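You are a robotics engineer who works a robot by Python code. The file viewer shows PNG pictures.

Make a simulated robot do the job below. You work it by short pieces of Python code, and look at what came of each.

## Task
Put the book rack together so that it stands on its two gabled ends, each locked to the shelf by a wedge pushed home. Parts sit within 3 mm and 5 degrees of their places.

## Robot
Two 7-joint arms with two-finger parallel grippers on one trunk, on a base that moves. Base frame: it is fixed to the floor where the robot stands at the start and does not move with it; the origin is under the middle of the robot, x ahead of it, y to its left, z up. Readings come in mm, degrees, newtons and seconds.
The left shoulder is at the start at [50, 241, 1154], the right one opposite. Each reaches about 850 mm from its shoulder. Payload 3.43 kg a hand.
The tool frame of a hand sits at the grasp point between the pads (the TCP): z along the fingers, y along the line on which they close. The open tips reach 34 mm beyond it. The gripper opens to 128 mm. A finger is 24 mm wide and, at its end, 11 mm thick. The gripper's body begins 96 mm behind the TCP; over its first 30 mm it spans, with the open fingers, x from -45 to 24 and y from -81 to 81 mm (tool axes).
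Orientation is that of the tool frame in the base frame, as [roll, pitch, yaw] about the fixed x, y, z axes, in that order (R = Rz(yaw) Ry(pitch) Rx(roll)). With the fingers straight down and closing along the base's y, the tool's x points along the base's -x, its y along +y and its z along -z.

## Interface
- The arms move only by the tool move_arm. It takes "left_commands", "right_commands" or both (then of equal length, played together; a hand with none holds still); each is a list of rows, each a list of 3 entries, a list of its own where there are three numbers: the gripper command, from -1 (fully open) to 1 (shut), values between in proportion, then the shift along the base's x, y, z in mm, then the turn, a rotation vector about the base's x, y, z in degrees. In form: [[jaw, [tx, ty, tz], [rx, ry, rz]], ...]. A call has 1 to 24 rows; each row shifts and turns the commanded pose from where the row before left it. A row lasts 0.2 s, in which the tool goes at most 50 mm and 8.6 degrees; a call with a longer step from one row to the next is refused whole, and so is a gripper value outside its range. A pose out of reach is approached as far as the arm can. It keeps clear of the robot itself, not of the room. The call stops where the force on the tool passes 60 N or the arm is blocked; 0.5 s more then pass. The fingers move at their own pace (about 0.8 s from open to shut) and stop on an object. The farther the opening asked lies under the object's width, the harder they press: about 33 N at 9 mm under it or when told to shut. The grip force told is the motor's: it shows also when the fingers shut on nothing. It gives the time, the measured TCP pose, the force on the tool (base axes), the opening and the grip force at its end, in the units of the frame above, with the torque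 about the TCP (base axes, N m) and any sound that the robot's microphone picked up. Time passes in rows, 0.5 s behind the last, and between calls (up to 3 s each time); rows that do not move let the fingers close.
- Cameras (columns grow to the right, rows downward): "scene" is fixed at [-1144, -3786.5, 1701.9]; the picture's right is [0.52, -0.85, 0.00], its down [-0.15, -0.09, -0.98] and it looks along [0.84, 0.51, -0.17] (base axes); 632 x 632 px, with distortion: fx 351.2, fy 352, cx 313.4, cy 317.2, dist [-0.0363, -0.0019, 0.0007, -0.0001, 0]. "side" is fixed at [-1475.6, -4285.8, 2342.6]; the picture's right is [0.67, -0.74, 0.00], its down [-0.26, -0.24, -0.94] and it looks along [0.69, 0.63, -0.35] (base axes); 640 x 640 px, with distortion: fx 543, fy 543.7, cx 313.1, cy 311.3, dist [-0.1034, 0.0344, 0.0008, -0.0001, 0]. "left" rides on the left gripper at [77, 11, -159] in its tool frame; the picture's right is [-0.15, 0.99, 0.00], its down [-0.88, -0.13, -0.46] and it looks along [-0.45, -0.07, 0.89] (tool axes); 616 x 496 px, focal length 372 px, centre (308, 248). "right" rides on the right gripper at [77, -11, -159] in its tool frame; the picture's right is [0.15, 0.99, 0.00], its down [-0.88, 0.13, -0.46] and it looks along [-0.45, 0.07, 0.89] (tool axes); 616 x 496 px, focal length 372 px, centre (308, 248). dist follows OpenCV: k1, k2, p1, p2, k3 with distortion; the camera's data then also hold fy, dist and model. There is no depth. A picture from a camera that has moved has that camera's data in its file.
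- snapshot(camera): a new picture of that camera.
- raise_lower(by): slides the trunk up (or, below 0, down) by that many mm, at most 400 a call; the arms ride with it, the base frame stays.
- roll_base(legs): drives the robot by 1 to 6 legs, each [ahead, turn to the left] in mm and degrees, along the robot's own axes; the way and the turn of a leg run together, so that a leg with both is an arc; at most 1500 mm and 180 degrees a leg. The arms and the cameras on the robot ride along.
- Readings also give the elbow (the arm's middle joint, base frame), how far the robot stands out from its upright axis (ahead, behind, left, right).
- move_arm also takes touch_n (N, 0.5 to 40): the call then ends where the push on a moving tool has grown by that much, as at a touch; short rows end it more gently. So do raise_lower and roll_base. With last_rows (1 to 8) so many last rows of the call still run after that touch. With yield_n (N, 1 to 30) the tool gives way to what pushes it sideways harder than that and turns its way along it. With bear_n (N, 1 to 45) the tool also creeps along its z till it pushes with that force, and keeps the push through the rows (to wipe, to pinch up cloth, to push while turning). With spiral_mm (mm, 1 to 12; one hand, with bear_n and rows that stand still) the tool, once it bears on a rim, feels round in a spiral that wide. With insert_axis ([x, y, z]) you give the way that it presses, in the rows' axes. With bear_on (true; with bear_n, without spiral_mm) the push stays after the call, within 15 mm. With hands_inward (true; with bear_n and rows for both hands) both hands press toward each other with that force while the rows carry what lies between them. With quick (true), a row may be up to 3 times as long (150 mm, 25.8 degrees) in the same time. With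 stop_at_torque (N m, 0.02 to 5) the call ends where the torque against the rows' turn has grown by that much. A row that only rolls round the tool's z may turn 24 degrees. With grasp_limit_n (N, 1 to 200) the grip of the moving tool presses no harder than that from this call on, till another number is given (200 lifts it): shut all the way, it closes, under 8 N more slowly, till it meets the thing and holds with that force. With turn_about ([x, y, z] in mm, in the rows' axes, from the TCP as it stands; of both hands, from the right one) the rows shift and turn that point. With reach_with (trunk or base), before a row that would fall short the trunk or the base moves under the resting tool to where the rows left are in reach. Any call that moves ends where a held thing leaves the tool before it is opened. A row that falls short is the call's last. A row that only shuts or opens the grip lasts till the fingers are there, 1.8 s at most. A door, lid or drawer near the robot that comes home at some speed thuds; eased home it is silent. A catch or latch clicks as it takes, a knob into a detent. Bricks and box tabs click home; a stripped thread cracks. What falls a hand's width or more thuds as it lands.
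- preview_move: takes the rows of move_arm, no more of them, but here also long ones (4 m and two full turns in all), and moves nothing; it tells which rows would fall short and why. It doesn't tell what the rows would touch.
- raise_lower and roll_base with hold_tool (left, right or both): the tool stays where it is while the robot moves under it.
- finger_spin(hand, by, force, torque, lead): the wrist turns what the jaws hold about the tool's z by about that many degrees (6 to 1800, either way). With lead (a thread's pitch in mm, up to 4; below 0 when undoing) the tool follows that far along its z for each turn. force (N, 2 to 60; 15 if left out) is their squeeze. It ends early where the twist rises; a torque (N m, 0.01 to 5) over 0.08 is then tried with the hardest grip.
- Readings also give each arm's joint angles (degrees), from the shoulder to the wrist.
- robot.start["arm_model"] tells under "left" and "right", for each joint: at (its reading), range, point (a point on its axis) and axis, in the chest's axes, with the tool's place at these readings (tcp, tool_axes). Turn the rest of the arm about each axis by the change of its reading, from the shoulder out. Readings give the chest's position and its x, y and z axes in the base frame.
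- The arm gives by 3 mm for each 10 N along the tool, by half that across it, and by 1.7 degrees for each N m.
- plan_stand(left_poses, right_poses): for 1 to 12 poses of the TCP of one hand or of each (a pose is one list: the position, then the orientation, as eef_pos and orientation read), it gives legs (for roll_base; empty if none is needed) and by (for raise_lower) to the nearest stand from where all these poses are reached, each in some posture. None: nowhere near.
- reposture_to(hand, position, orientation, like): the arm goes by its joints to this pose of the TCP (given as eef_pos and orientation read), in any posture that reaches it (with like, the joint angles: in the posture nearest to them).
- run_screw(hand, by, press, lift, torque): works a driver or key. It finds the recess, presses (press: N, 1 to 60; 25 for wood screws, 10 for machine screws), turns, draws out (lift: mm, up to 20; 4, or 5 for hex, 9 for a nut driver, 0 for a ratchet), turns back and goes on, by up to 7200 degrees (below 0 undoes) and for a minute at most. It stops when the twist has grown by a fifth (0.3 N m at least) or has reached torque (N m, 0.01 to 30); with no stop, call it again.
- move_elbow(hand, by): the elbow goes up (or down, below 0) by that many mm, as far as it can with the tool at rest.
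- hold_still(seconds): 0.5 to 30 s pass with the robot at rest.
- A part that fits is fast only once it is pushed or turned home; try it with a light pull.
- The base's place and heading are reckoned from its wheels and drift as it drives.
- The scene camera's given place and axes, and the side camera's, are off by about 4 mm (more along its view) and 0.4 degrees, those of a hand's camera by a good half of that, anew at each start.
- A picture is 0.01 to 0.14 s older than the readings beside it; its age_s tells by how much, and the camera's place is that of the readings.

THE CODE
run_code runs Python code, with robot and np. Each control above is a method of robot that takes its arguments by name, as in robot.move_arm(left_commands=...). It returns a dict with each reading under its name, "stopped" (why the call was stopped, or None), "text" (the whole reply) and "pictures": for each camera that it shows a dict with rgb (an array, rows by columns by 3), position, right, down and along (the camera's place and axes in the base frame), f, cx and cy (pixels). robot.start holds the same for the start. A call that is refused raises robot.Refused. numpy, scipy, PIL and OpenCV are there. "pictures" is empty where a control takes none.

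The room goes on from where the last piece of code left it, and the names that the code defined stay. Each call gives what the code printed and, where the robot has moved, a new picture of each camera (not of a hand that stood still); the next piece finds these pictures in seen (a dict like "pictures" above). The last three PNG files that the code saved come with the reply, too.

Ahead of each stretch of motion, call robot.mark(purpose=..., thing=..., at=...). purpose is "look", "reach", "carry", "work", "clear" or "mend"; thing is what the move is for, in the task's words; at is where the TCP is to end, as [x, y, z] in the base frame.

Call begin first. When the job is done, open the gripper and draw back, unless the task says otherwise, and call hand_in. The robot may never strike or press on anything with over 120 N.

Request:
begin()

```text
The code runs in /workdir/runs/start0.
t: 0.0
left_eef_pos: [439.1, 37.4, 1098.6]
left_orientation: [180.0, 0.0, -179.9]
left_force: [0.4, -0.3, 0.8]
left_wrist_torque: [-0.01, -0.01, 0.02]
left_opening: 127.8
left_finger_force: 0.0
left_joint angles: [115.3, 16.5, -90.4, 85.5, -66.2, 98.3, -109.2]
left_elbow: [321.2, 310.5, 1284.4]
right_eef_pos: [311.8, -204.0, 1067.5]
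right_orientation: [179.9, 0.1, -180.0]
right_force: [0.3, -0.1, -0.3]
right_wrist_torque: [0.0, -0.03, 0.0]
right_opening: 128.0
right_finger_force: 0.1
right_joint angles: [-19.9, 136.4, 43.4, 128.2, -47.0, 74.5, -122.0]
right_elbow: [144.9, -445.4, 1368.3]
trunk travel left (down, up): [-325.0, 76.0]
robot x, y, heading: [1.6, 1.5, 0.3]
stands out: [484.0, 280.0, 367.0, 516.0]
chest position: [0.3, -0.3, 1154.2]
chest axes: [[1.0, 0.0, 0.0], [0.0, 1.0, 0.0], [0.0, 0.0, 1.0]]
at 0 s; pictures: scene, right, left, side
```

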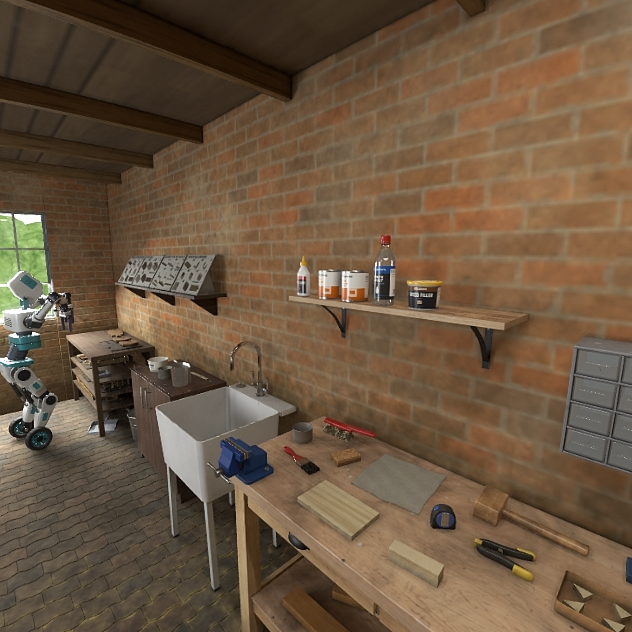

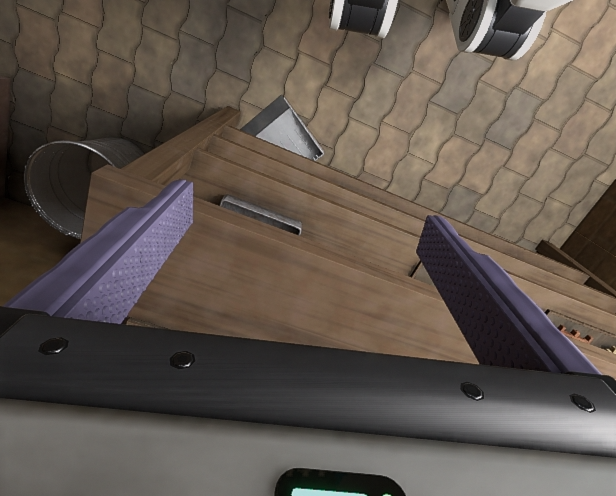

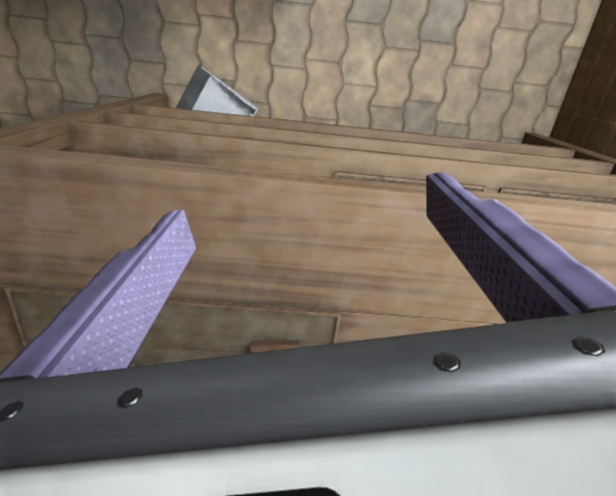

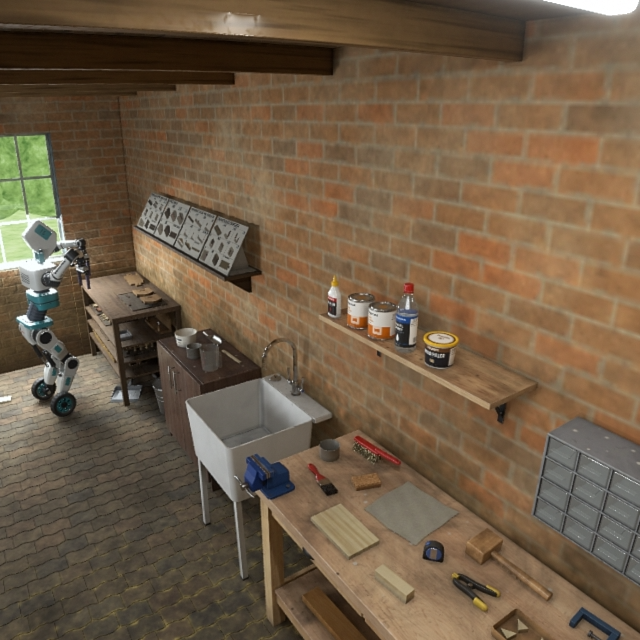

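```python
from PIL import Image
import cv2, json
S=robot.start
print({k:v for k,v in S.items() if k not in('pictures','text')})
for k,p in S['pictures'].items():
    print(k,{a:b for a,b in p.items() if a!='rgb'})
def crop(p,box,s,name):
    im=Image.fromarray(p['rgb']).crop(box); im=im.resize((im.width*s,im.height*s),Image.BICUBIC); im.save(name)
crop(S['pictures']['side'],(60,240,200,360),7,'a.png')
crop(S['pictures']['scene'],(40,290,170,400),7,'b.png')
```

```text
{'stopped': None, 't': 0.0, 'left_eef_pos': [439.1, 37.4, 1098.6], 'left_orientation': [180.0, 0.0, -179.9], 'left_force': [0.4, -0.3, 0.8], 'left_wrist_torque': [-0.01, -0.01, 0.02], 'left_opening': 127.8, 'left_finger_force': 0.0, 'left_joint angles': [115.3, 16.5, -90.4, 85.5, -66.2, 98.3, -109.2], 'left_elbow': [321.2, 310.5, 1284.4], 'right_eef_pos': [311.8, -204.0, 1067.5], 'right_orientation': [179.9, 0.1, -180.0], 'right_force': [0.3, -0.1, -0.3], 'right_wrist_torque': [0.0, -0.03, 0.0], 'right_opening': 128.0, 'right_finger_force': 0.1, 'right_joint angles': [-19.9, 136.4, 43.4, 128.2, -47.0, 74.5, -122.0], 'right_elbow': [144.9, -445.4, 1368.3], 'trunk travel left (down, up)': [-325.0, 76.0], 'robot x, y, heading': [1.6, 1.5, 0.3], 'stands out': [484.0, 280.0, 367.0, 516.0], 'chest position': [0.3, -0.3, 1154.2], 'chest axes': [[1.0, 0.0, 0.0], [0.0, 1.0, 0.0], [0.0, 0.0, 1.0]], 'arm_model': {'left': {'at': [115.25, 16.52, -90.44, 85.52, -66.24, 98.34, -109.22], 'range': [[-66.0, 170.0], [-23.0, 147.0], [-147.0, 147.0], [2.0, 144.0], [-164.0, 164.0], [-115.0, 115.0], [-172.0, 172.0]], 'point': [[50.0, 176.7, 0.0], [50.0, 241.1, 0.0], [130.6, 267.6, 38.0], [324.0, 310.1, 129.1], [372.3, 227.7, 151.1], [439.1, 37.2, 180.8], [439.1, 37.2, 125.8]], 'axis': [[0.0, -1.0, 0.0], [-0.4266, 0.0, 0.9044], [-0.8671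, -0.2843, -0.409], [0.4246, 0.0074, -0.9053], [-0.3273, 0.9336, -0.1459], [0.9437, 0.3309, 0.0003], [-0.0006, 0.0006, 1.0]], 'slides': [False, False, False, False, False, False, False], 'tcp': [439.2, 37.1, -55.2], 'tool_axes': [[-1.0, -0.0018, -0.0006], [-0.0018, 1.0, -0.0006], [0.0006, -0.0006, -1.0]]}, 'right': {'at': [-19.94, 136.39, 43.37, 128.19, -47.03, 74.48, -122.0], 'range': [[-66.0, 170.0], [-23.0, 147.0], [-147.0, 147.0], [2.0, 144.0], [-164.0, 164.0], [-115.0, 115.0], [-172.0, 172.0]], 'point': [[50.0, -176.8, 0.0], [50.0, -241.2, 0.0], [73.0, -305.3, 63.3], [143.4, -445.0, 214.9], [206.9, -371.3, 202.6], [311.2, -204.6, 148.4], [311.2, -204.5, 93.4]], 'axis': [[0.0, -1.0, 0.0], [-0.94, 0.0, 0.3411], [0.2469, -0.6898, 0.6806], [-0.4745, 0.5263, 0.7056], [0.5114, 0.8173, -0.2657], [-0.8477, 0.5305, 0.0002], [0.0008, 0.0017, -1.0]], 'slides': [False, False, False, False, False, False, False], 'tcp': [311.4, -204.2, -87.6], 'tool_axes': [[-1.0, 0.0006, -0.0008], [0.0006, 1.0, 0.0017], [0.0008, 0.0017, -1.0]]}}}
scene {'position': array([-1144. , -3786.5,  1701.9]), 'right': array([ 0.5214, -0.8533,  0.    ]), 'down': array([-0.1487, -0.0908, -0.9847]), 'along': array([ 0.8402,  0.5134, -0.1742]), 'f': 351.2, 'cx': 313.4, 'cy': 317.2, 'fy': 352.0, 'dist': array([-0.0363, -0.0019,  0.0007, -0.0001,  0.    ]), 'model': 'radial', 'age_s': 0.085}
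right {'position': array([ 235. , -215.4, 1224.6]), 'right': array([-1.458e-01,  9.893e-01,  2.000e-04]), 'down': array([0.8811, 0.1298, 0.4546]), 'along': array([ 0.4498,  0.0664, -0.8906]), 'f': 372.3, 'cx': 308.0, 'cy': 248.0, 'age_s': 0.028}
left {'position': array([ 362.3,   45.8, 1258.9]), 'right': array([ 0.1448,  0.9895, -0.0024]), 'down': array([ 0.881 , -0.1278,  0.4555]), 'along': array([ 0.4503, -0.068 , -0.8902]), 'f': 372.3, 'cx': 308.0, 'cy': 248.0, 'age_s': 0.053}
side {'position': array([-1475.6, -4285.8,  2342.6]), 'right': array([ 0.6728, -0.7398,  0.    ]), 'down': array([-0.2622, -0.2385, -0.9351]), 'along': array([ 0.6918,  0.6291, -0.3545]), 'f': 543.0, 'cx': 313.1, 'cy': 311.3, 'fy': 543.7, 'dist': array([-1.034e-01,  3.440e-02,  8.000e-04, -1.000e-04,  0.000e+00]), 'model': 'radial', 'age_s': 0.102}
at 0 s; pictures: a.png, b.png
```

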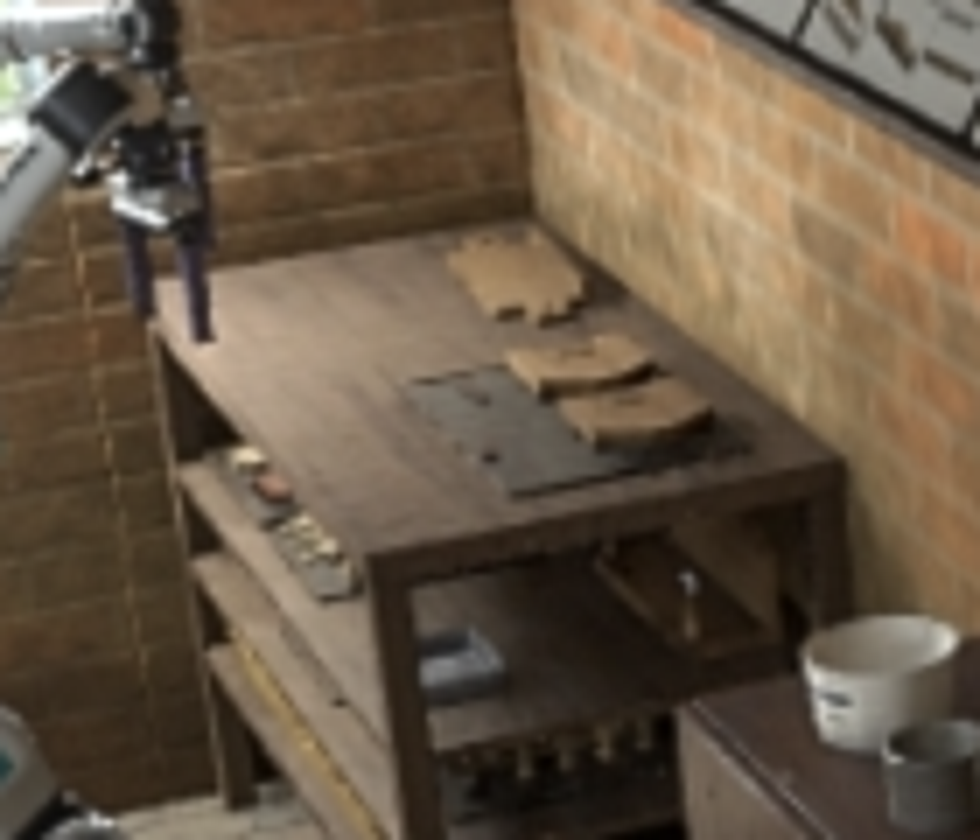

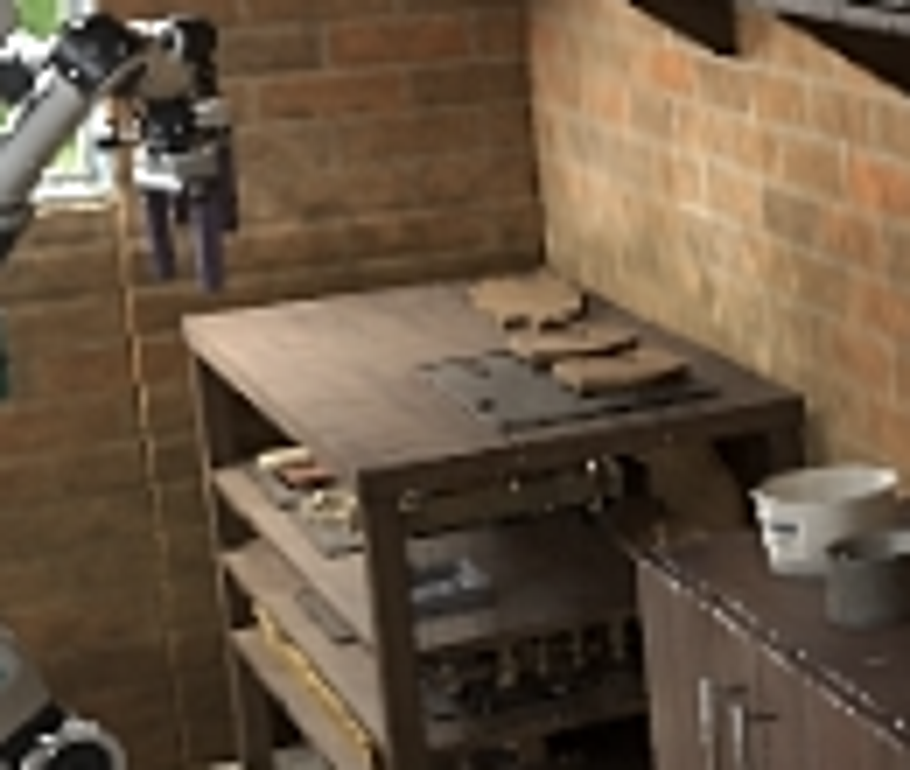

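```python
from scipy.spatial.transform import Rotation as Rot
def ray(p,uv):
    u,v=uv
    if 'dist' in p and p['dist'] is not None:
        K=np.array([[p['f'],0,p['cx']],[0,p.get('fy',p['f']),p['cy']],[0,0,1.]])
        x,y=cv2.undistortPoints(np.array([[[u,v]]],float),K,np.array(p['dist']))[0,0]
    else:
        x=(u-p['cx'])/p['f']; y=(v-p['cy'])/p['f']
    d=np.array(p['along'])+x*np.array(p['right'])+y*np.array(p['down'])
    return np.array(p['position'],float),d/np.linalg.norm(d)
def onz(p,uv,z):
    o,d=ray(p,uv); return o+d*(z-o[2])/d[2]
def proj(p,X):
    X=np.atleast_2d(np.array(X,float))-p['position']
    c=np.stack([X@p['right'],X@p['down'],X@p['along']],1)
    if 'dist' in p and p['dist'] is not None:
        K=np.array([[p['f'],0,p['cx']],[0,p.get('fy',p['f']),p['cy']],[0,0,1.]])
        return cv2.projectPoints(c,np.zeros(3),np.zeros(3),K,np.array(p['dist']))[0][:,0]
    return np.stack([p['cx']+p['f']*c[:,0]/c[:,2],p['cy']+p['f']*c[:,1]/c[:,2]],1)
def tri(*obs):
    A=np.zeros((3,3));b=np.zeros(3);rs=[]
    for p,uv in obs:
        o,d=ray(p,uv);M=np.eye(3)-np.outer(d,d);A+=M;b+=M@o;rs.append((o,M))
    X=np.linalg.solve(A,b)
    return X.round(1),[round(float(np.linalg.norm(M@(X-o))),1) for o,M in rs]
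P0=S['pictures']
sd=lambda u,v:(60+u/7-0.5,240+v/7-0.5)
sc=lambda u,v:(40+u/7-0.5,290+v/7-0.5)
print('near corner',tri((P0['side'],sd(368,556)),(P0['scene'],sc(360,473)),(P0['right'],(91,172))))
print('near corner',tri((P0['side'],sd(368,556)),(P0['right'],(91,172))))
print('far corner',tri((P0['side'],sd(843,460)),(P0['scene'],sc(803,398))))
for z in (780,820,860):
  print(z)
  for n,uv in dict(c1=(368,556),c2=(843,460),c3=(530,218),c4=(150,285),shelf=(515,275),e1=(580,360),e2=(635,405),w1=(478,398),w2=(490,456),t1=(405,380),t2=(510,497),t3=(752,450)).items():
    print(n,onz(P0['side'],sd(*uv),z).round())
  print('L tray',onz(P0['left'],(338,316),z).round(),onz(P0['left'],(6,289),z).round(),'wedge',onz(P0['left'],(275,346),z).round())
  print('R',onz(P0['right'],(91,172),z).round())
```

```text
near corner (array([ 388.8, -452.6,  787.5]), [16.4, 12.7, 3.8])
near corner (array([ 383.3, -450.4,  785.1]), [10.1, 10.1])
far corner (array([ 879.2, -686.4,  818.1]), [15.0, 15.0])
780
c1 [ 375. -446.  780.]
c2 [ 927. -586.  780.]
c3 [1216.  630.  780.]
c4 [682. 745. 780.]
shelf [1053.  392.  780.]
e1 [915.  -9. 780.]
e2 [ 866. -220.  780.]
w1 [745. -45. 780.]
w2 [ 644. -251.  780.]
t1 [718.  91. 780.]
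t2 [ 586. -397.  780.]
t3 [ 872. -473.  780.]
L tray [732.  39. 780.] [ 608. -460.  780.] wedge [779. -72. 780.]
R [ 395. -458.  780.]
820
c1 [ 328. -545.  820.]
c2 [ 865. -681.  820.]
c3 [1147.  504.  820.]
c4 [626. 616. 820.]
shelf [989. 273. 820.]
e1 [ 854. -118.  820.]
e2 [ 806. -324.  820.]
w1 [ 688. -154.  820.]
w2 [ 589. -355.  820.]
t1 [662. -21. 820.]
t2 [ 533. -497.  820.]
t3 [ 812. -571.  820.]
L tray [701.  39. 820.] [ 587. -418.  820.] wedge [744. -62. 820.]
R [ 381. -436.  820.]
860
c1 [ 281. -643.  860.]
c2 [ 804. -775.  860.]
c3 [1079.  378.  860.]
c4 [571. 487. 860.]
shelf [924. 153. 860.]
e1 [ 792. -228.  860.]
e2 [ 746. -428.  860.]
w1 [ 632. -262.  860.]
w2 [ 535. -458.  860.]
t1 [ 605. -133.  860.]
t2 [ 480. -596.  860.]
t3 [ 752. -668.  860.]
L tray [670.  40. 860.] [ 567. -375.  860.] wedge [709. -52. 860.]
R [ 367. -414.  860.]
at 0 s; pictures: none, as the robot has not moved
```

```python
crop(P0['side'],(0,200,200,430),4,'a.png')
crop(P0['scene'],(0,260,170,460),5,'b.png')
for k in ('right','left'): Image.fromarray(P0[k]['rgb']).resize((1232,992),Image.BICUBIC).save('c_'+k+'.png')
import os
for poses in ([[900,-35,810,180,0,166]],[[1040,365,810,180,0,166]],[[850,-245,810,180,0,166]]):
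    try:
        print(robot.plan_stand(left_poses=poses))
        print(robot.plan_stand(right_poses=poses))
    except Exception as e: print(e)
crop(P0['side'],(0,200,200,430),4,'a.png')
```

```text
{'stopped': None, 'text': 'legs: [[0.0, 33.7], [270.4, 0.0], [0.0, -123.7]]\nby: 0.0', 'legs': [[0.0, 33.7], [270.4, 0.0], [0.0, -123.7]], 'by': 0.0, 'pictures': {}}
{'stopped': None, 'text': 'legs: [[0.0, 33.7], [270.4, 0.0], [0.0, 26.3]]\nby: 0.0', 'legs': [[0.0, 33.7], [270.4, 0.0], [0.0, 26.3]], 'by': 0.0, 'pictures': {}}
{'stopped': None, 'text': 'legs: [[0.0, 56.3], [540.8, 0.0], [0.0, -146.3]]\nby: -100.0', 'legs': [[0.0, 56.3], [540.8, 0.0], [0.0, -146.3]], 'by': -100.0, 'pictures': {}}
{'stopped': None, 'text': 'legs: [[0.0, 56.3], [540.8, 0.0], [0.0, 3.7]]\nby: -100.0', 'legs': [[0.0, 56.3], [540.8, 0.0], [0.0, 3.7]], 'by': -100.0, 'pictures': {}}
{'stopped': None, 'text': 'legs: [[150.0, 0.0], [0.0, -90.0]]\nby: -100.0', 'legs': [[150.0, 0.0], [0.0, -90.0]], 'by': -100.0, 'pictures': {}}
{'stopped': None, 'text': 'legs: [[150.0, 0.0], [0.0, 60.0]]\nby: -100.0', 'legs': [[150.0, 0.0], [0.0, 60.0]], 'by': -100.0, 'pictures': {}}
at 0 s; pictures: scene, side, c_right.png, c_left.png, a.png
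```

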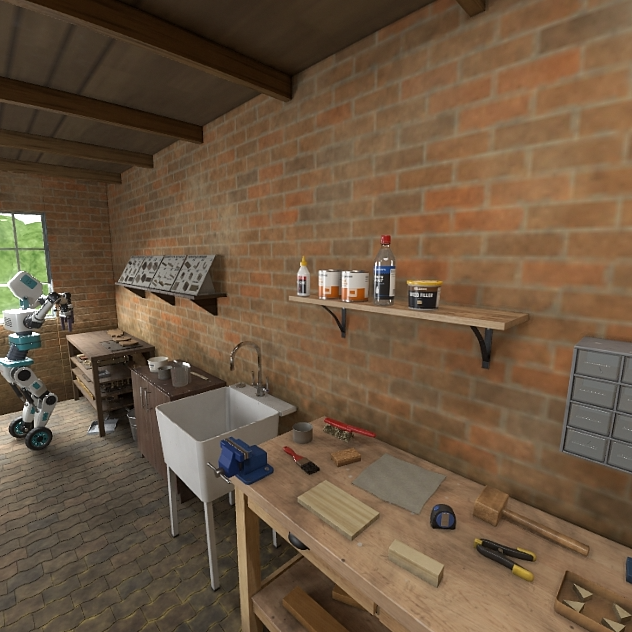

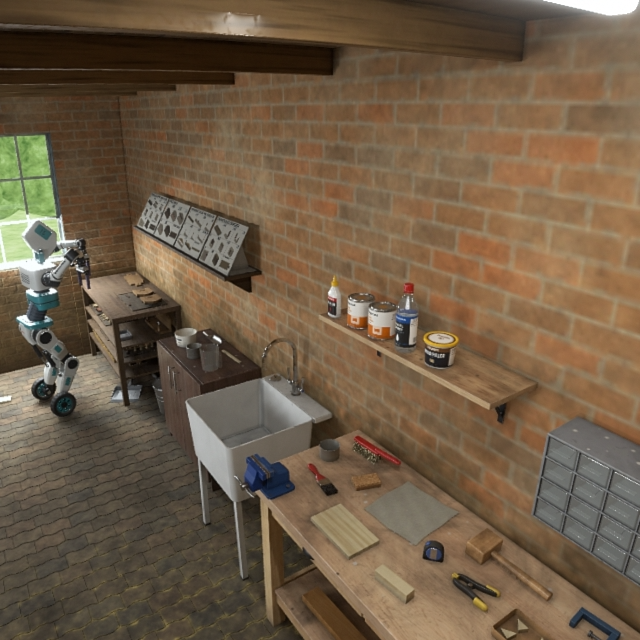

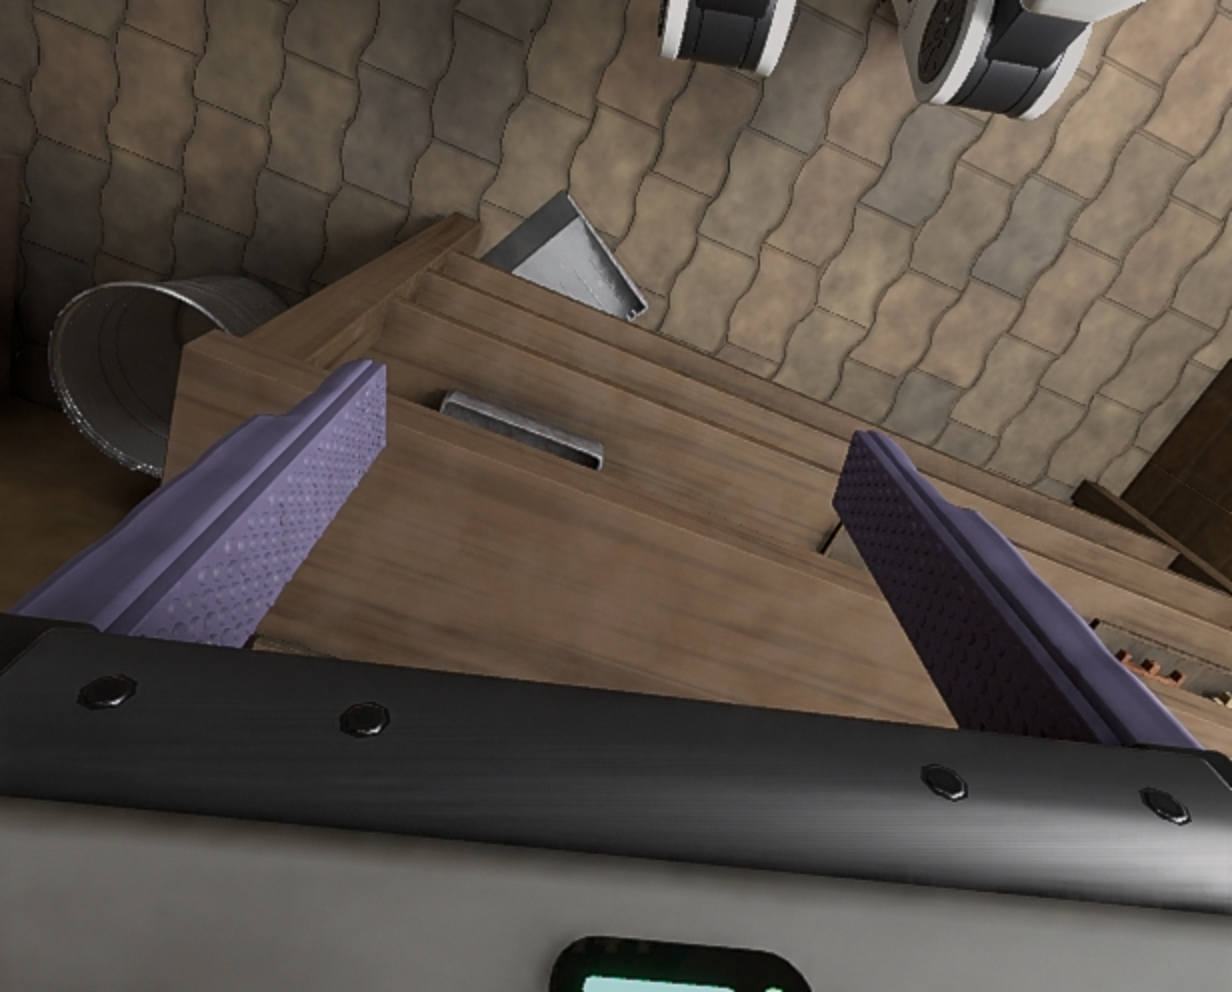

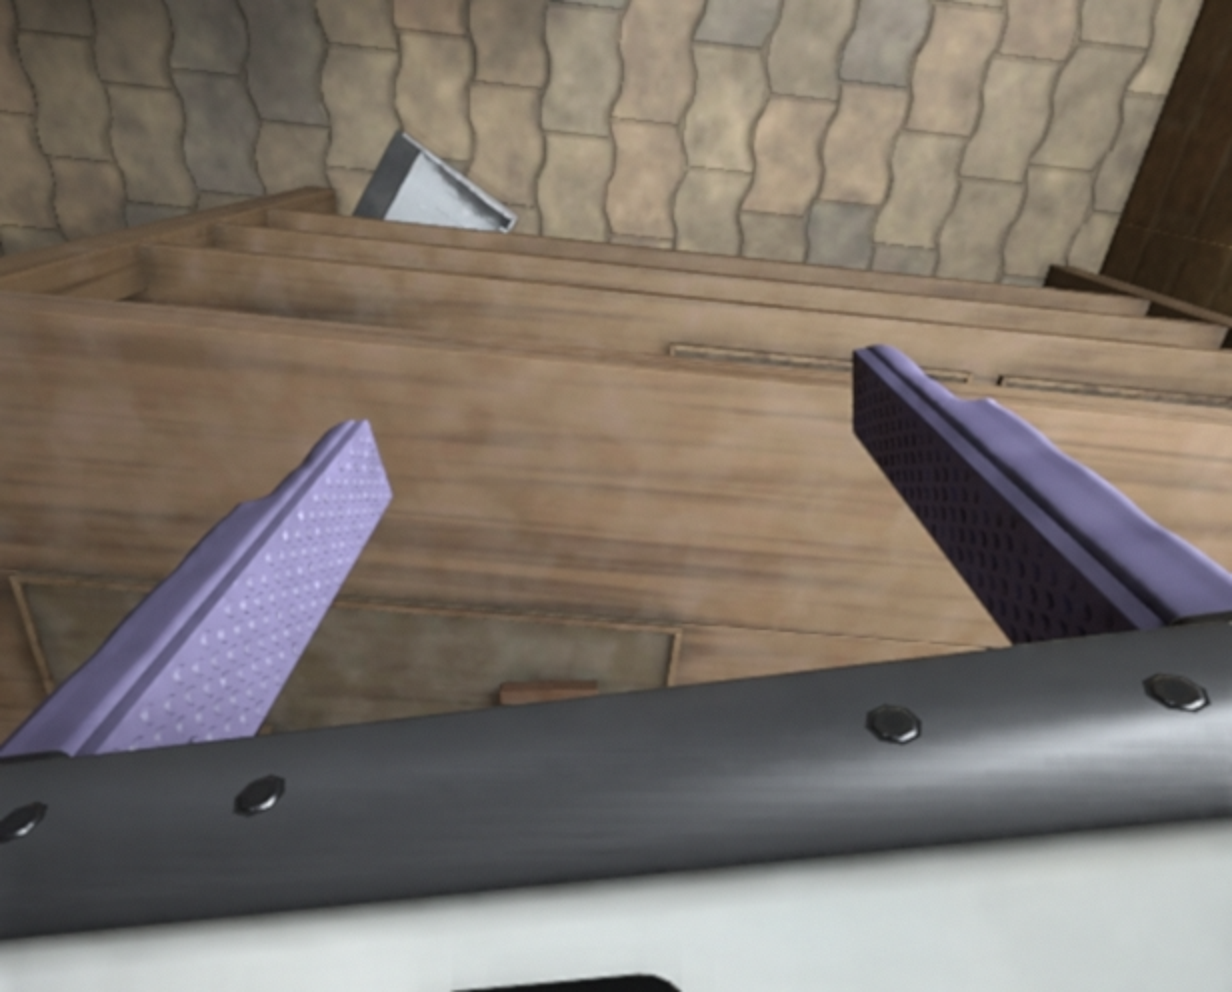

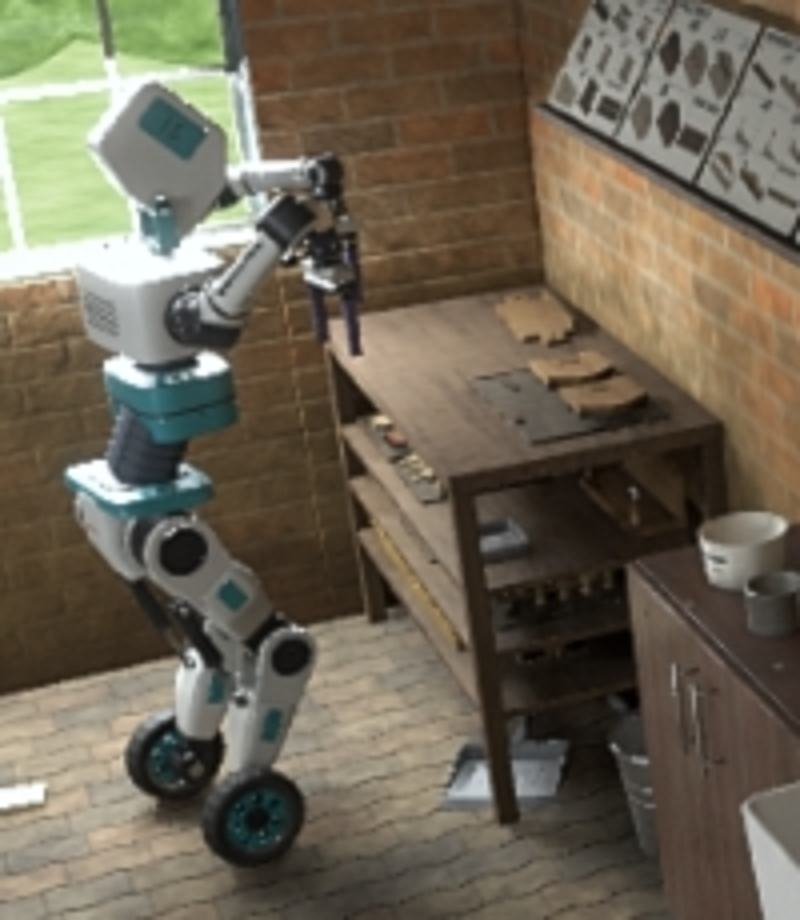

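```python
L,R_=P0['left'],P0['right']
print('dustpan tip',tri((L,(201,66)),(R_,(282,96))), tri((L,(258,109)),(R_,(324,154))))
print('leg foot',tri((L,(160,94)),(R_,(230,106))), tri((L,(526,133)),(R_,(541,240))))
s4=lambda u,v:(u/4-0.5,200+v/4-0.5)
print('leg foot side',onz(P0['side'],s4(507,824),0), onz(P0['side'],s4(374,622),0))
print('wheel bottom',onz(P0['side'],s4(255,862),0), onz(P0['side'],s4(172,798),0))
print('wheel front', onz(R_,(358,33),140),onz(R_,(490,55),140))
def ony(p,uv,y):
    o,d=ray(p,uv); return o+d*(y-o[1])/d[1]
for n,uv in dict(knee=(290,650),kneefront=(315,650),hip=(183,548),hub=(257,818),waist=(238,410),pelv=(213,492)).items():
    print(n,ony(P0['side'],s4(*uv),-230).round(),ony(P0['side'],s4(*uv),-150).round())
for z in (785,795):
    pts=np.array([onz(L,(0,147),z),onz(L,(150,163),z),onz(L,(430,190),z),onz(L,(615,201),z),onz(R_,(105,167),z),onz(R_,(215,207),z),onz(R_,(420,282),z)])
    print(pts.round()); print(np.polyfit(pts[:,1],pts[:,0],1))
crop(P0['side'],(120,180,280,310),6,'a.png')
crop(P0['scene'],(100,240,240,330),7,'b.png')
```

```text
dustpan tip (array([ 341.9, -274.8,   37.1]), [4.3, 4.3]) (array([ 480.1, -126.5,   86.7]), [5.7, 5.7])
leg foot (array([ 398.1, -432.7,    1.1]), [3.2, 3.2]) (array([685.9, 707.2,  12.9]), [7.2, 7.2])
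leg foot side [ 379.23985228 -467.88615875    0.        ] [661.26872452 687.7294279    0.        ]
wheel bottom [ -65.10263013 -223.42221025    0.        ] [-77.37921517 168.92423542   0.        ]
wheel front [161.06124841 -98.47949638 140.        ] [159.65141666 249.51656183 140.        ]
knee [  83. -230.  433.] [ 114. -150.  396.]
kneefront [ 134. -230.  415.] [ 166. -150.  377.]
hip [ -88. -230.  712.] [ -61. -150.  680.]
hub [ -46. -230.   98.] [ -18. -150.   54.]
waist [  63. -230.  954.] [  94. -150.  927.]
pelv [ -12. -230.  806.] [  17. -150.  775.]
[[ 405. -353.  785.]
 [ 452. -173.  785.]
 [ 540.  182.  785.]
 [ 591.  427.  785.]
 [ 385. -438.  785.]
 [ 417. -307.  785.]
 [ 487.  -21.  785.]]
[2.41322392e-01 4.91637727e+02]
[[ 404. -345.  795.]
 [ 450. -168.  795.]
 [ 536.  179.  795.]
 [ 586.  419.  795.]
 [ 382. -433.  795.]
 [ 413. -304.  795.]
 [ 481.  -25.  795.]]
[2.42736650e-01 4.88087005e+02]
at 0 s; pictures: a.png, b.png
```

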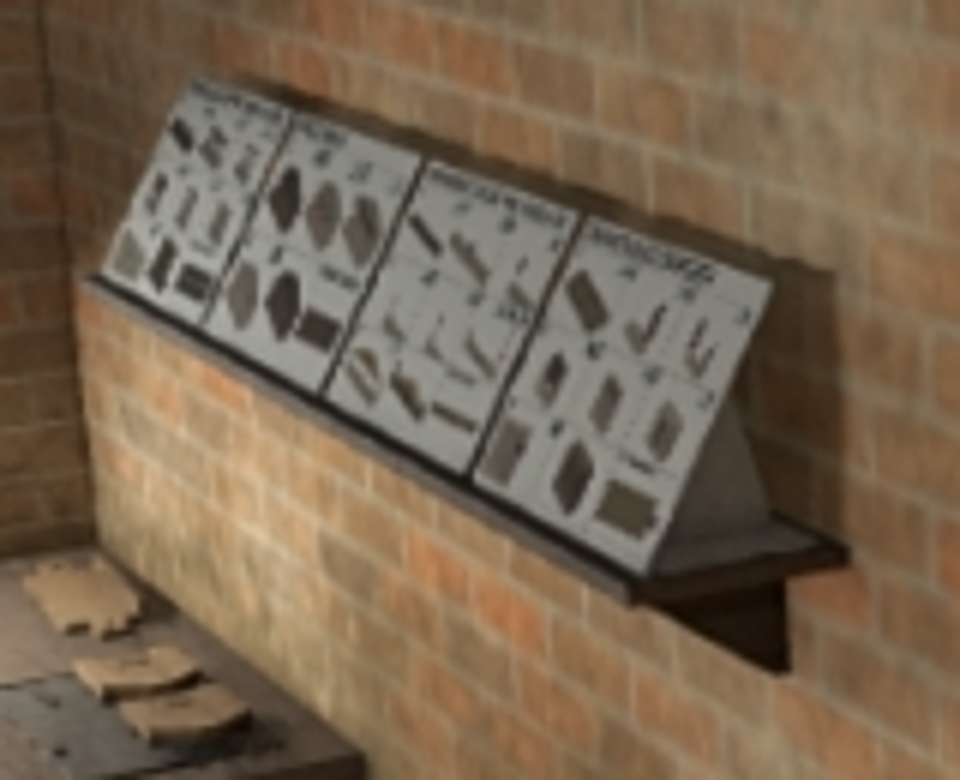

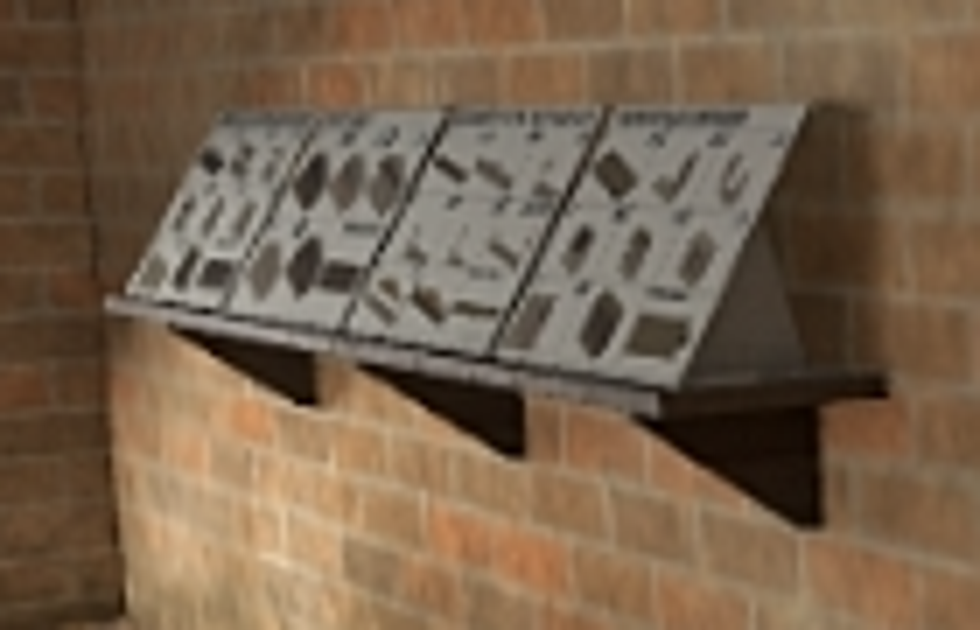

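```python
TH=np.radians(-13.6)
N=np.array([np.cos(TH),np.sin(TH),0]);T=np.array([-np.sin(TH),np.cos(TH),0]);Z=np.array([0,0,1.])
RT=np.stack([N,T,Z],1)
def tb(X): return (np.array(X,float)@RT)
def bs(x): return RT@np.array(x,float)
a6=lambda u,v:(120+u/6-0.5,180+v/6-0.5); b7=lambda u,v:(100+u/7-0.5,240+v/7-0.5)
def onn(p,uv,n):
    o,d=ray(p,uv); return o+d*(n-o@N)/(d@N)
for nm,a,b in [('ledge front near',(636,585),(660,395)),('ledge back near',(848,550),(887,378)),('card top near',(772,280),(808,104)),('ledge front far',(85,280),(108,298)),('card top far',(196,77),(218,115)),('bracket',(788,672),(821,526)),('c3',(588,215),(608,107)),('c2',(425,158),(448,108)),('c1',(293,112),(317,113))]:
    X,e=tri((P0['side'],a6(*a)),(P0['scene'],b7(*b))); print(nm,tb(X).round(),e)
print('dustpan',tb([342,-275,37]),tb([480,-126,87]))
for nm,uv in dict(c1=(368,556),c2=(843,460),c3=(530,218),c4=(150,285),shelf=(515,275),e1=(580,360),e2=(635,405),w1=(478,398),w2=(490,456),t1=(405,380),t2=(510,497),t3=(752,450)).items():
    print(nm,tb(onz(P0['side'],sd(*uv),790 if nm[0] in 'ctw' else 808)).round())
print(tb(S['left_eef_pos']),tb(S['right_eef_pos']))
```

```text
ledge front near [  799. -1843.  1448.] [6.6, 6.6]
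ledge back near [ 1014. -1868.  1451.] [10.6, 10.6]
card top near [  971. -1818.  1710.] [11.0, 11.0]
ledge front far [ 804. -123. 1446.] [17.0, 17.0]
card top far [ 984. -104. 1700.] [11.4, 11.4]
bracket [ 1013. -1734.  1290.] [9.8, 9.8]
c3 [  973. -1397.  1707.] [8.6, 8.6]
c2 [ 972. -965. 1707.] [12.6, 12.6]
c1 [ 980. -505. 1702.] [13.6, 13.6]
dustpan [ 397.0747433  -186.87067248   37.        ] [496.16918653  -9.59887178  87.        ]
c1 [ 464. -372.  790.]
c2 [1029. -378.  790.]
c3 [1025.  863.  790.]
c4 [482. 850. 790.]
shelf [907. 537. 808.]
e1 [868. 122. 808.]
e2 [870. -91. 808.]
w1 [728. 102. 790.]
w2 [ 677. -121.  790.]
t1 [669. 227. 790.]
t2 [ 656. -276.  790.]
t3 [ 950. -282.  790.]
[ 417.99376032  139.60224328 1098.6       ] [ 351.02643105 -124.96273325 1067.5       ]
at 0 s; pictures: none, as the robot has not moved
```

```python
LOG=[]
def show(r,keys=('left','right')):
    global last
    last=r
    print('stopped:',r.get('stopped'),'t',r.get('t'))
    for h in keys:
        if h+'_eef_pos' in r:
            Rm=RT.T@Rot.from_euler('xyz',r[h+'_orientation'],degrees=True).as_matrix()
            print(h,'tb',tb(r[h+'_eef_pos']).round(1),'x',Rm[:,0].round(3),'y',Rm[:,1].round(3),'z',Rm[:,2].round(3),'F',tb(r[h+'_force']).round(1),'Tq',tb(r[h+'_wrist_torque']).round(2),'open',r[h+'_opening'],'ff',r[h+'_finger_force'],'J',r[h+'_joint angles'])
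    for k in r:
        if 'sound' in k or 'heard' in k: print(k,r[k])
robot.mark(purpose='reach',thing='shelf',at=bs([675,305,1099]).round().tolist())
r=robot.roll_base(legs=[[0,82.7],[402,-96.6]])
print(r['text']); show(r)
```

```text
t: 11.8
left_eef_pos: [696.3, 231.1, 1098.3]
left_orientation: [180.0, 0.0, 176.1]
left_force: [0.1, -0.8, 0.5]
left_wrist_torque: [0.01, -0.01, -0.02]
left_opening: 127.8
left_finger_force: 0.0
left_joint angles: [115.2, 16.5, -90.4, 85.6, -66.3, 98.4, -109.1]
left_elbow: [599.0, 508.6, 1283.0]
right_eef_pos: [551.3, -1.5, 1066.1]
right_orientation: [179.9, 0.0, 176.1]
right_force: [-0.2, -0.9, 0.4]
right_wrist_torque: [0.0, 0.02, 0.0]
right_opening: 128.0
right_finger_force: 0.0
right_joint angles: [-19.9, 136.4, 43.4, 128.2, -47.0, 74.5, -122.0]
right_elbow: [365.9, -230.0, 1370.9]
trunk travel left (down, up): [-325.0, 76.0]
robot x, y, heading: [252.8, 224.5, -3.7]
stands out: [484.0, 280.0, 368.0, 516.0]
chest position: [255.6, 223.8, 1154.1]
chest axes: [[0.9977, -0.0681, 0.0], [0.0681, 0.9977, 0.0], [0.0, 0.0, 1.0]]
stops so far: 1
stopped in leg 2: the robot was blocked (the scanner: something stands in the base's way); the commanded pose is now the measured one
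stopped: stopped in leg 2: the robot was blocked (the scanner: something stands in the base's way); the commanded pose is now the measured one t 11.8
left tb [ 622.4  388.3 1098.3] x [-0.986 -0.168  0.   ] y [-0.168  0.986  0.   ] z [-0.  0. -1.] F [ 0.3 -0.8  0.5] Tq [ 0.01 -0.01 -0.02] open 127.8 ff 0.0 J [115.2, 16.5, -90.4, 85.6, -66.3, 98.4, -109.1]
right tb [ 536.2  128.2 1066.1] x [-0.986 -0.168 -0.   ] y [-0.168  0.986  0.002] z [-0.     0.002 -1.   ] F [ 0.  -0.9  0.4] Tq [-0.    0.02  0.  ] open 128.0 ff 0.0 J [-19.9, 136.4, 43.4, 128.2, -47.0, 74.5, -122.0]
at 12 s; pictures: scene, right, left, side
```

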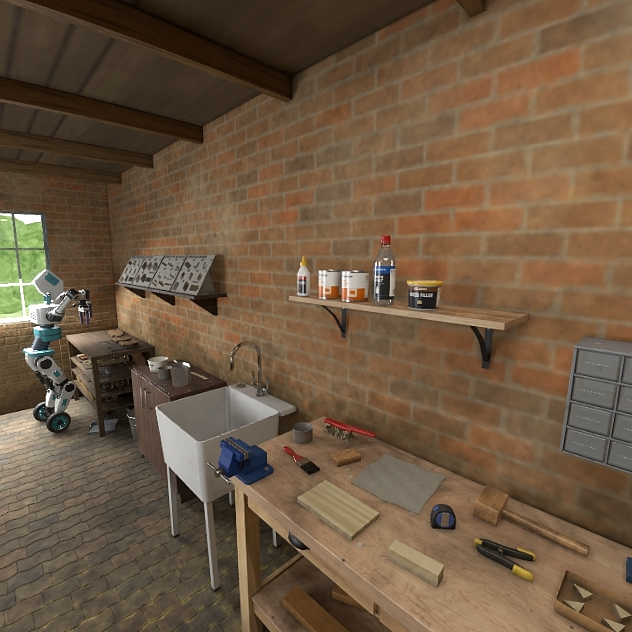

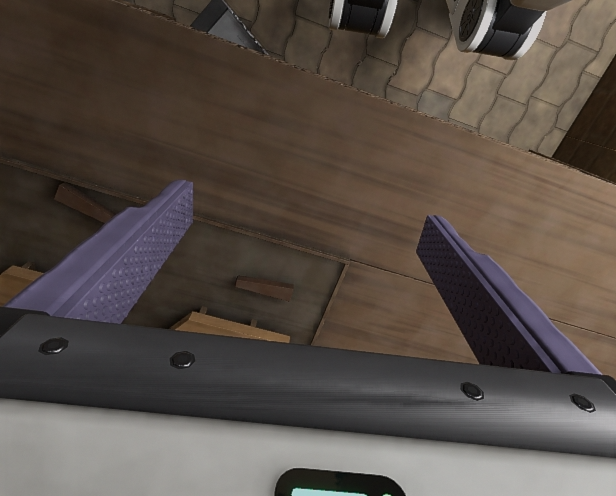

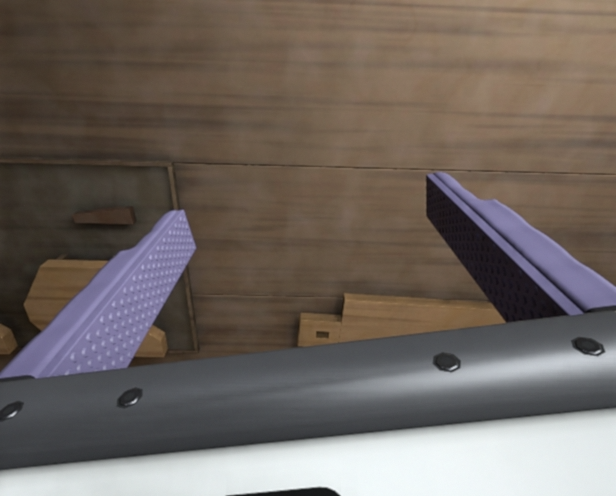

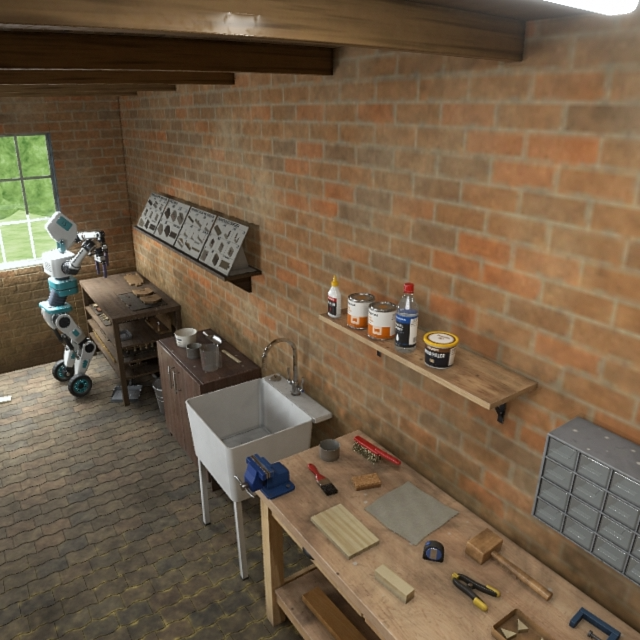

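```python
from scipy.spatial.transform import Slerp
from scipy.interpolate import PchipInterpolator
PIC={}
def keep(name,r=None):
    src=(r or last)['pictures']
    for k in ('left','right'):
        if k in src: PIC[name+k[0]]=src[k]
keep('p0',S); keep('p1',r)
def pose(h,r=None):
    r=r or last
    return tb(r[h+'_eef_pos']), RT.T@Rot.from_euler('xyz',r[h+'_orientation'],degrees=True).as_matrix()
def Rx(a): return Rot.from_euler('x',a,degrees=True).as_matrix()
def Ry(a): return Rot.from_euler('y',a,degrees=True).as_matrix()
def Rz(a): return Rot.from_euler('z',a,degrees=True).as_matrix()
DOWN=np.diag([-1.,1,-1])
def ori(yaw=0,tilt=0,side=0): return Rz(yaw)@Rx(side)@Ry(-tilt)@DOWN
JAW={'left':-1.,'right':-1.}
def jaw_for(mm): return float(np.clip(1-2*mm/128,-1,1))
def path(start,wps,n=None,vmax=42,wmax=7.5,ease=True):
    Ps=[np.array(start[0],float)]+[np.array(w[0],float) for w in wps]; Rs=[start[1]]+[w[1] for w in wps]
    seg=[max(np.linalg.norm(Ps[i+1]-Ps[i])/vmax,np.degrees(Rot.from_matrix(Rs[i+1]@Rs[i].T).magnitude())/wmax,1e-3) for i in range(len(wps))]
    s=np.concatenate([[0],np.cumsum(seg)])
    if n is None: n=int(np.ceil(s[-1]+(1.5 if ease else 0)))
    w=np.ones(n)
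    if ease and n>=3: w[0]=w[-1]=0.45
    if ease and n>=6: w[1]=w[-2]=0.85
    u=np.concatenate([[0],np.cumsum(w)])/w.sum()*s[-1]; u[-1]=s[-1]
    P=np.stack([np.interp(u,s,np.array(Ps)[:,k]) for k in range(3)],1)
    R=Slerp(s,Rot.from_matrix(np.array(Rs)))(np.clip(u,0,s[-1])).as_matrix()
    return P,R,u,s
def mkrows(h,wps,n=None,jaw=None,start=None,**kw):
    P,R,u,s=path(start or pose(h),wps,n,**kw)
    j=JAW[h] if jaw is None else jaw
    rows=[]
    for i in range(len(P)-1):
        jj=j(u[i+1]/s[-1]) if callable(j) else j
        rows.append([float(jj),bs(P[i+1]-P[i]).round(3).tolist(),bs(Rot.from_matrix(R[i+1]@R[i].T).as_rotvec(degrees=True)).round(4).tolist()])
    return rows
def plan(left=None,right=None,jl=None,jr=None,n=None,**kw):
    d={k:v for k,v in (('left',left),('right',right)) if v is not None}; J={'left':jl,'right':jr}
    if n is None: n=max(len(mkrows(h,w,**kw)) for h,w in d.items())
    return {h+'_commands':mkrows(h,w,n,J[h],**kw) for h,w in d.items()}
def run(c,**opt):
    n=len(next(iter(c.values())))
    for i in range(0,n,24):
        r=robot.move_arm(**{k:v[i:i+24] for k,v in c.items()},**opt)
        if r['stopped']: break
    for k,v in c.items(): JAW[k.split('_')[0]]=v[-1][0]
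    show(r); LOG.append(r['text']); return r
def prev(c):
    print(robot.preview_move(**c)['text'])
c=plan(left=[([850,540,1020],ori(0,25))],right=[([815,30,1020],ori(0,25))])
print(len(c['left_commands'])); prev(c)
```

```text
9
every row is in reach
at 12 s; pictures: scene, side
```

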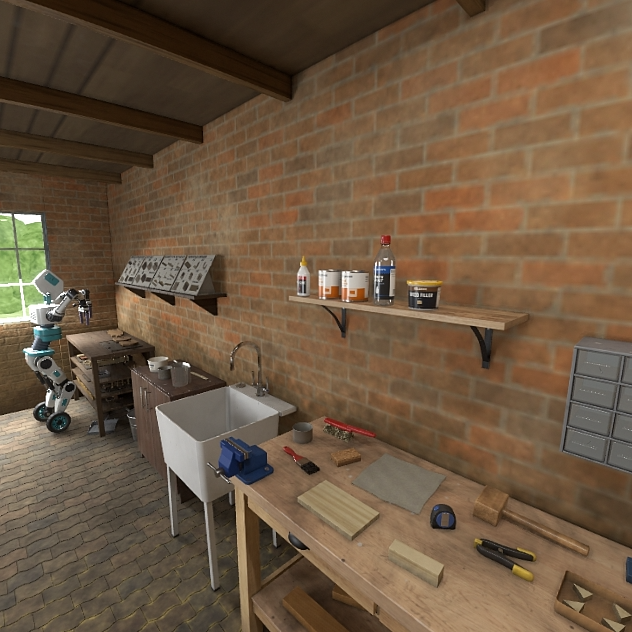

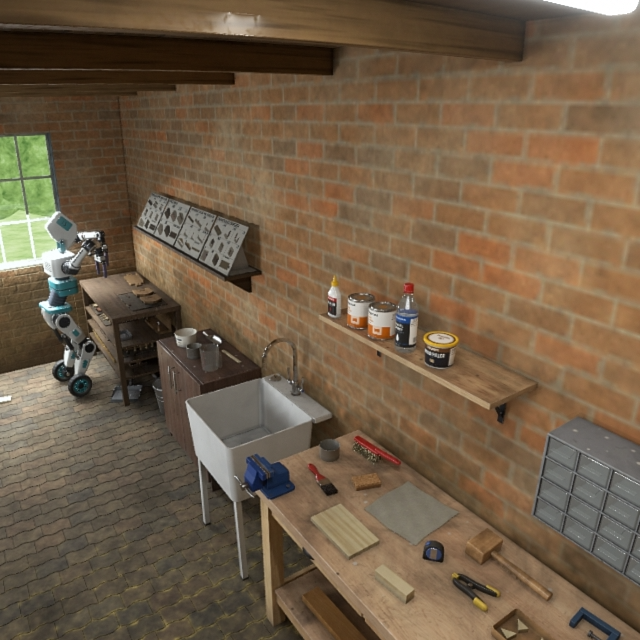

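```python
robot.mark(purpose='look',thing='shelf and gabled ends',at=bs([850,540,1020]).round().tolist())
r=run(c); keep('p2')
def big(p,name,box=None,s=2,gain=1.0):
    im=Image.fromarray(np.clip(p['rgb']*gain,0,255).astype('uint8'))
    if box: im=im.crop(box)
    im.resize((im.width*s,im.height*s),Image.BICUBIC).save(name)
big(PIC['p2l'],'a.png',(0,0,616,360),2,1.2);big(PIC['p2r'],'b.png',(0,0,616,360),2,1.4)
```

```text
stopped: None t 14.2
left tb [ 847.8  540.9 1019.9] x [-0.906 -0.003 -0.423] y [-0.003  1.    -0.002] z [ 0.423 -0.    -0.906] F [ 0.1  0.3 -0.2] Tq [ 0.    0.03 -0.01] open 127.8 ff 0.1 J [102.0, 21.0, -96.9, 58.9, -91.2, 71.5, -150.3]
right tb [ 817.2   31.9 1020.2] x [-0.906  0.002 -0.424] y [ 0.003  1.    -0.003] z [ 0.424 -0.004 -0.906] F [-0.2  0.7 -0.5] Tq [-0.01  0.01 -0.02] open 128.0 ff 0.0 J [-39.8, 135.9, 31.8, 95.5, -75.4, 53.1, -133.4]
Traceback (most recent call last):
  File "code8", line 8, in <module>
    big(PIC['p2l'],'a.png',(0,0,616,360),2,1.2);big(PIC['p2r'],'b.png',(0,0,616,360),2,1.4)
        ~~~^^^^^^^
KeyError: 'p2l'
at 14 s; pictures: scene, right, left, side
```

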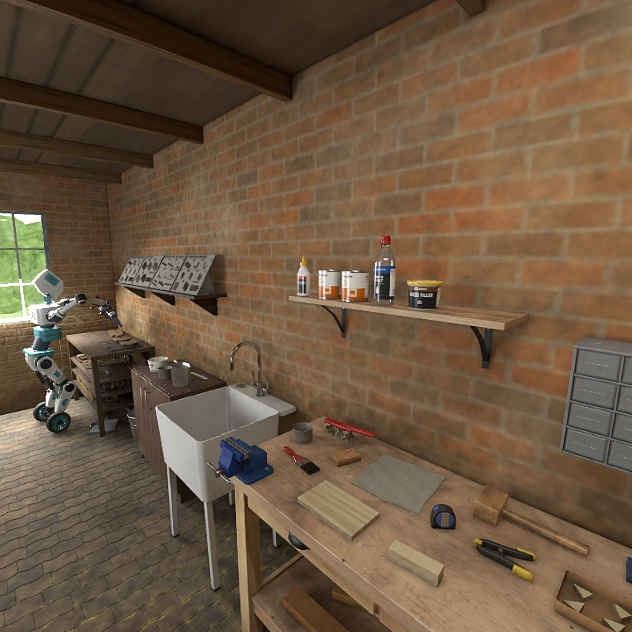

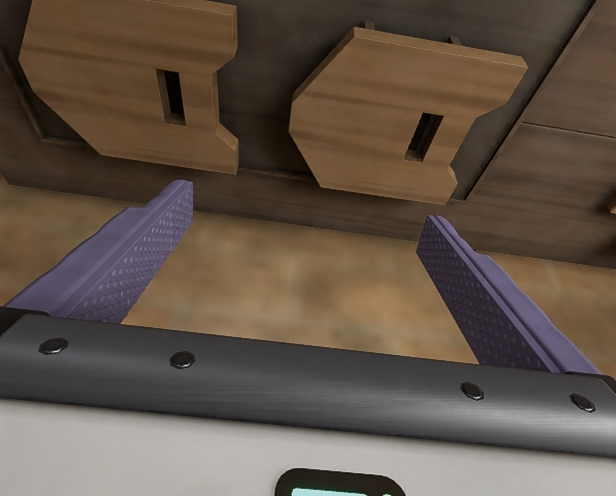

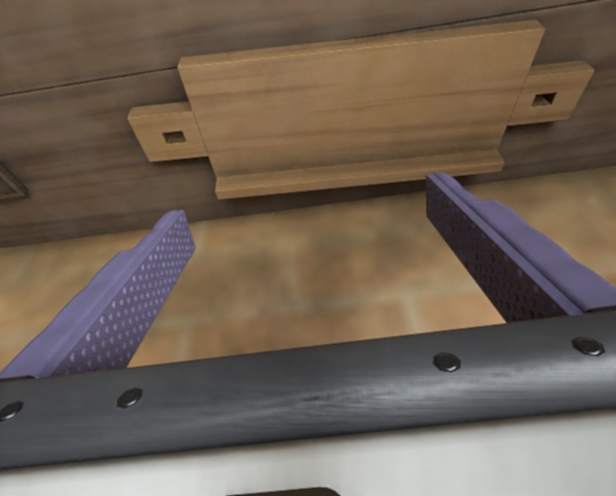

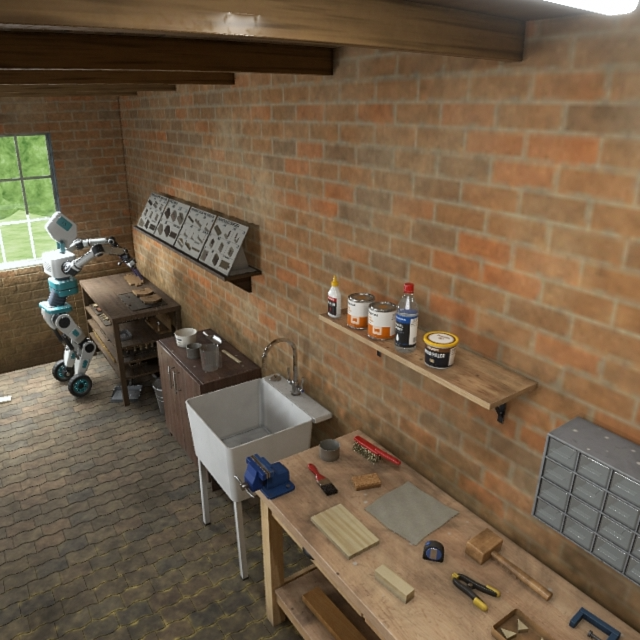

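```python
print(PIC.keys(), seen.keys(), r['pictures'].keys())
def keep(name,src=None):
    src=src or seen
    for k in ('left','right'):
        if k in src: PIC[name+k[0]]=src[k]
keep('p2')
print(sorted(os.listdir('.')))
big(PIC['p2l'],'a.png',(110,0,616,220),3,1.2);big(PIC['p2r'],'b.png',(0,0,300,220),5,1.5);big(PIC['p2r'],'c.png',(270,0,570,220),5,1.5)
```

```text
dict_keys(['p0l', 'p0r']) dict_keys(['scene', 'right', 'left', 'side']) dict_keys([])
['.link', '.mark', '.new', '.shown', 'a.png', 'b.png', 'c_left.png', 'c_right.png', 'now.json', 'pics', 'printed.txt']
at 14 s; pictures: a.png, b.png, c.png
```

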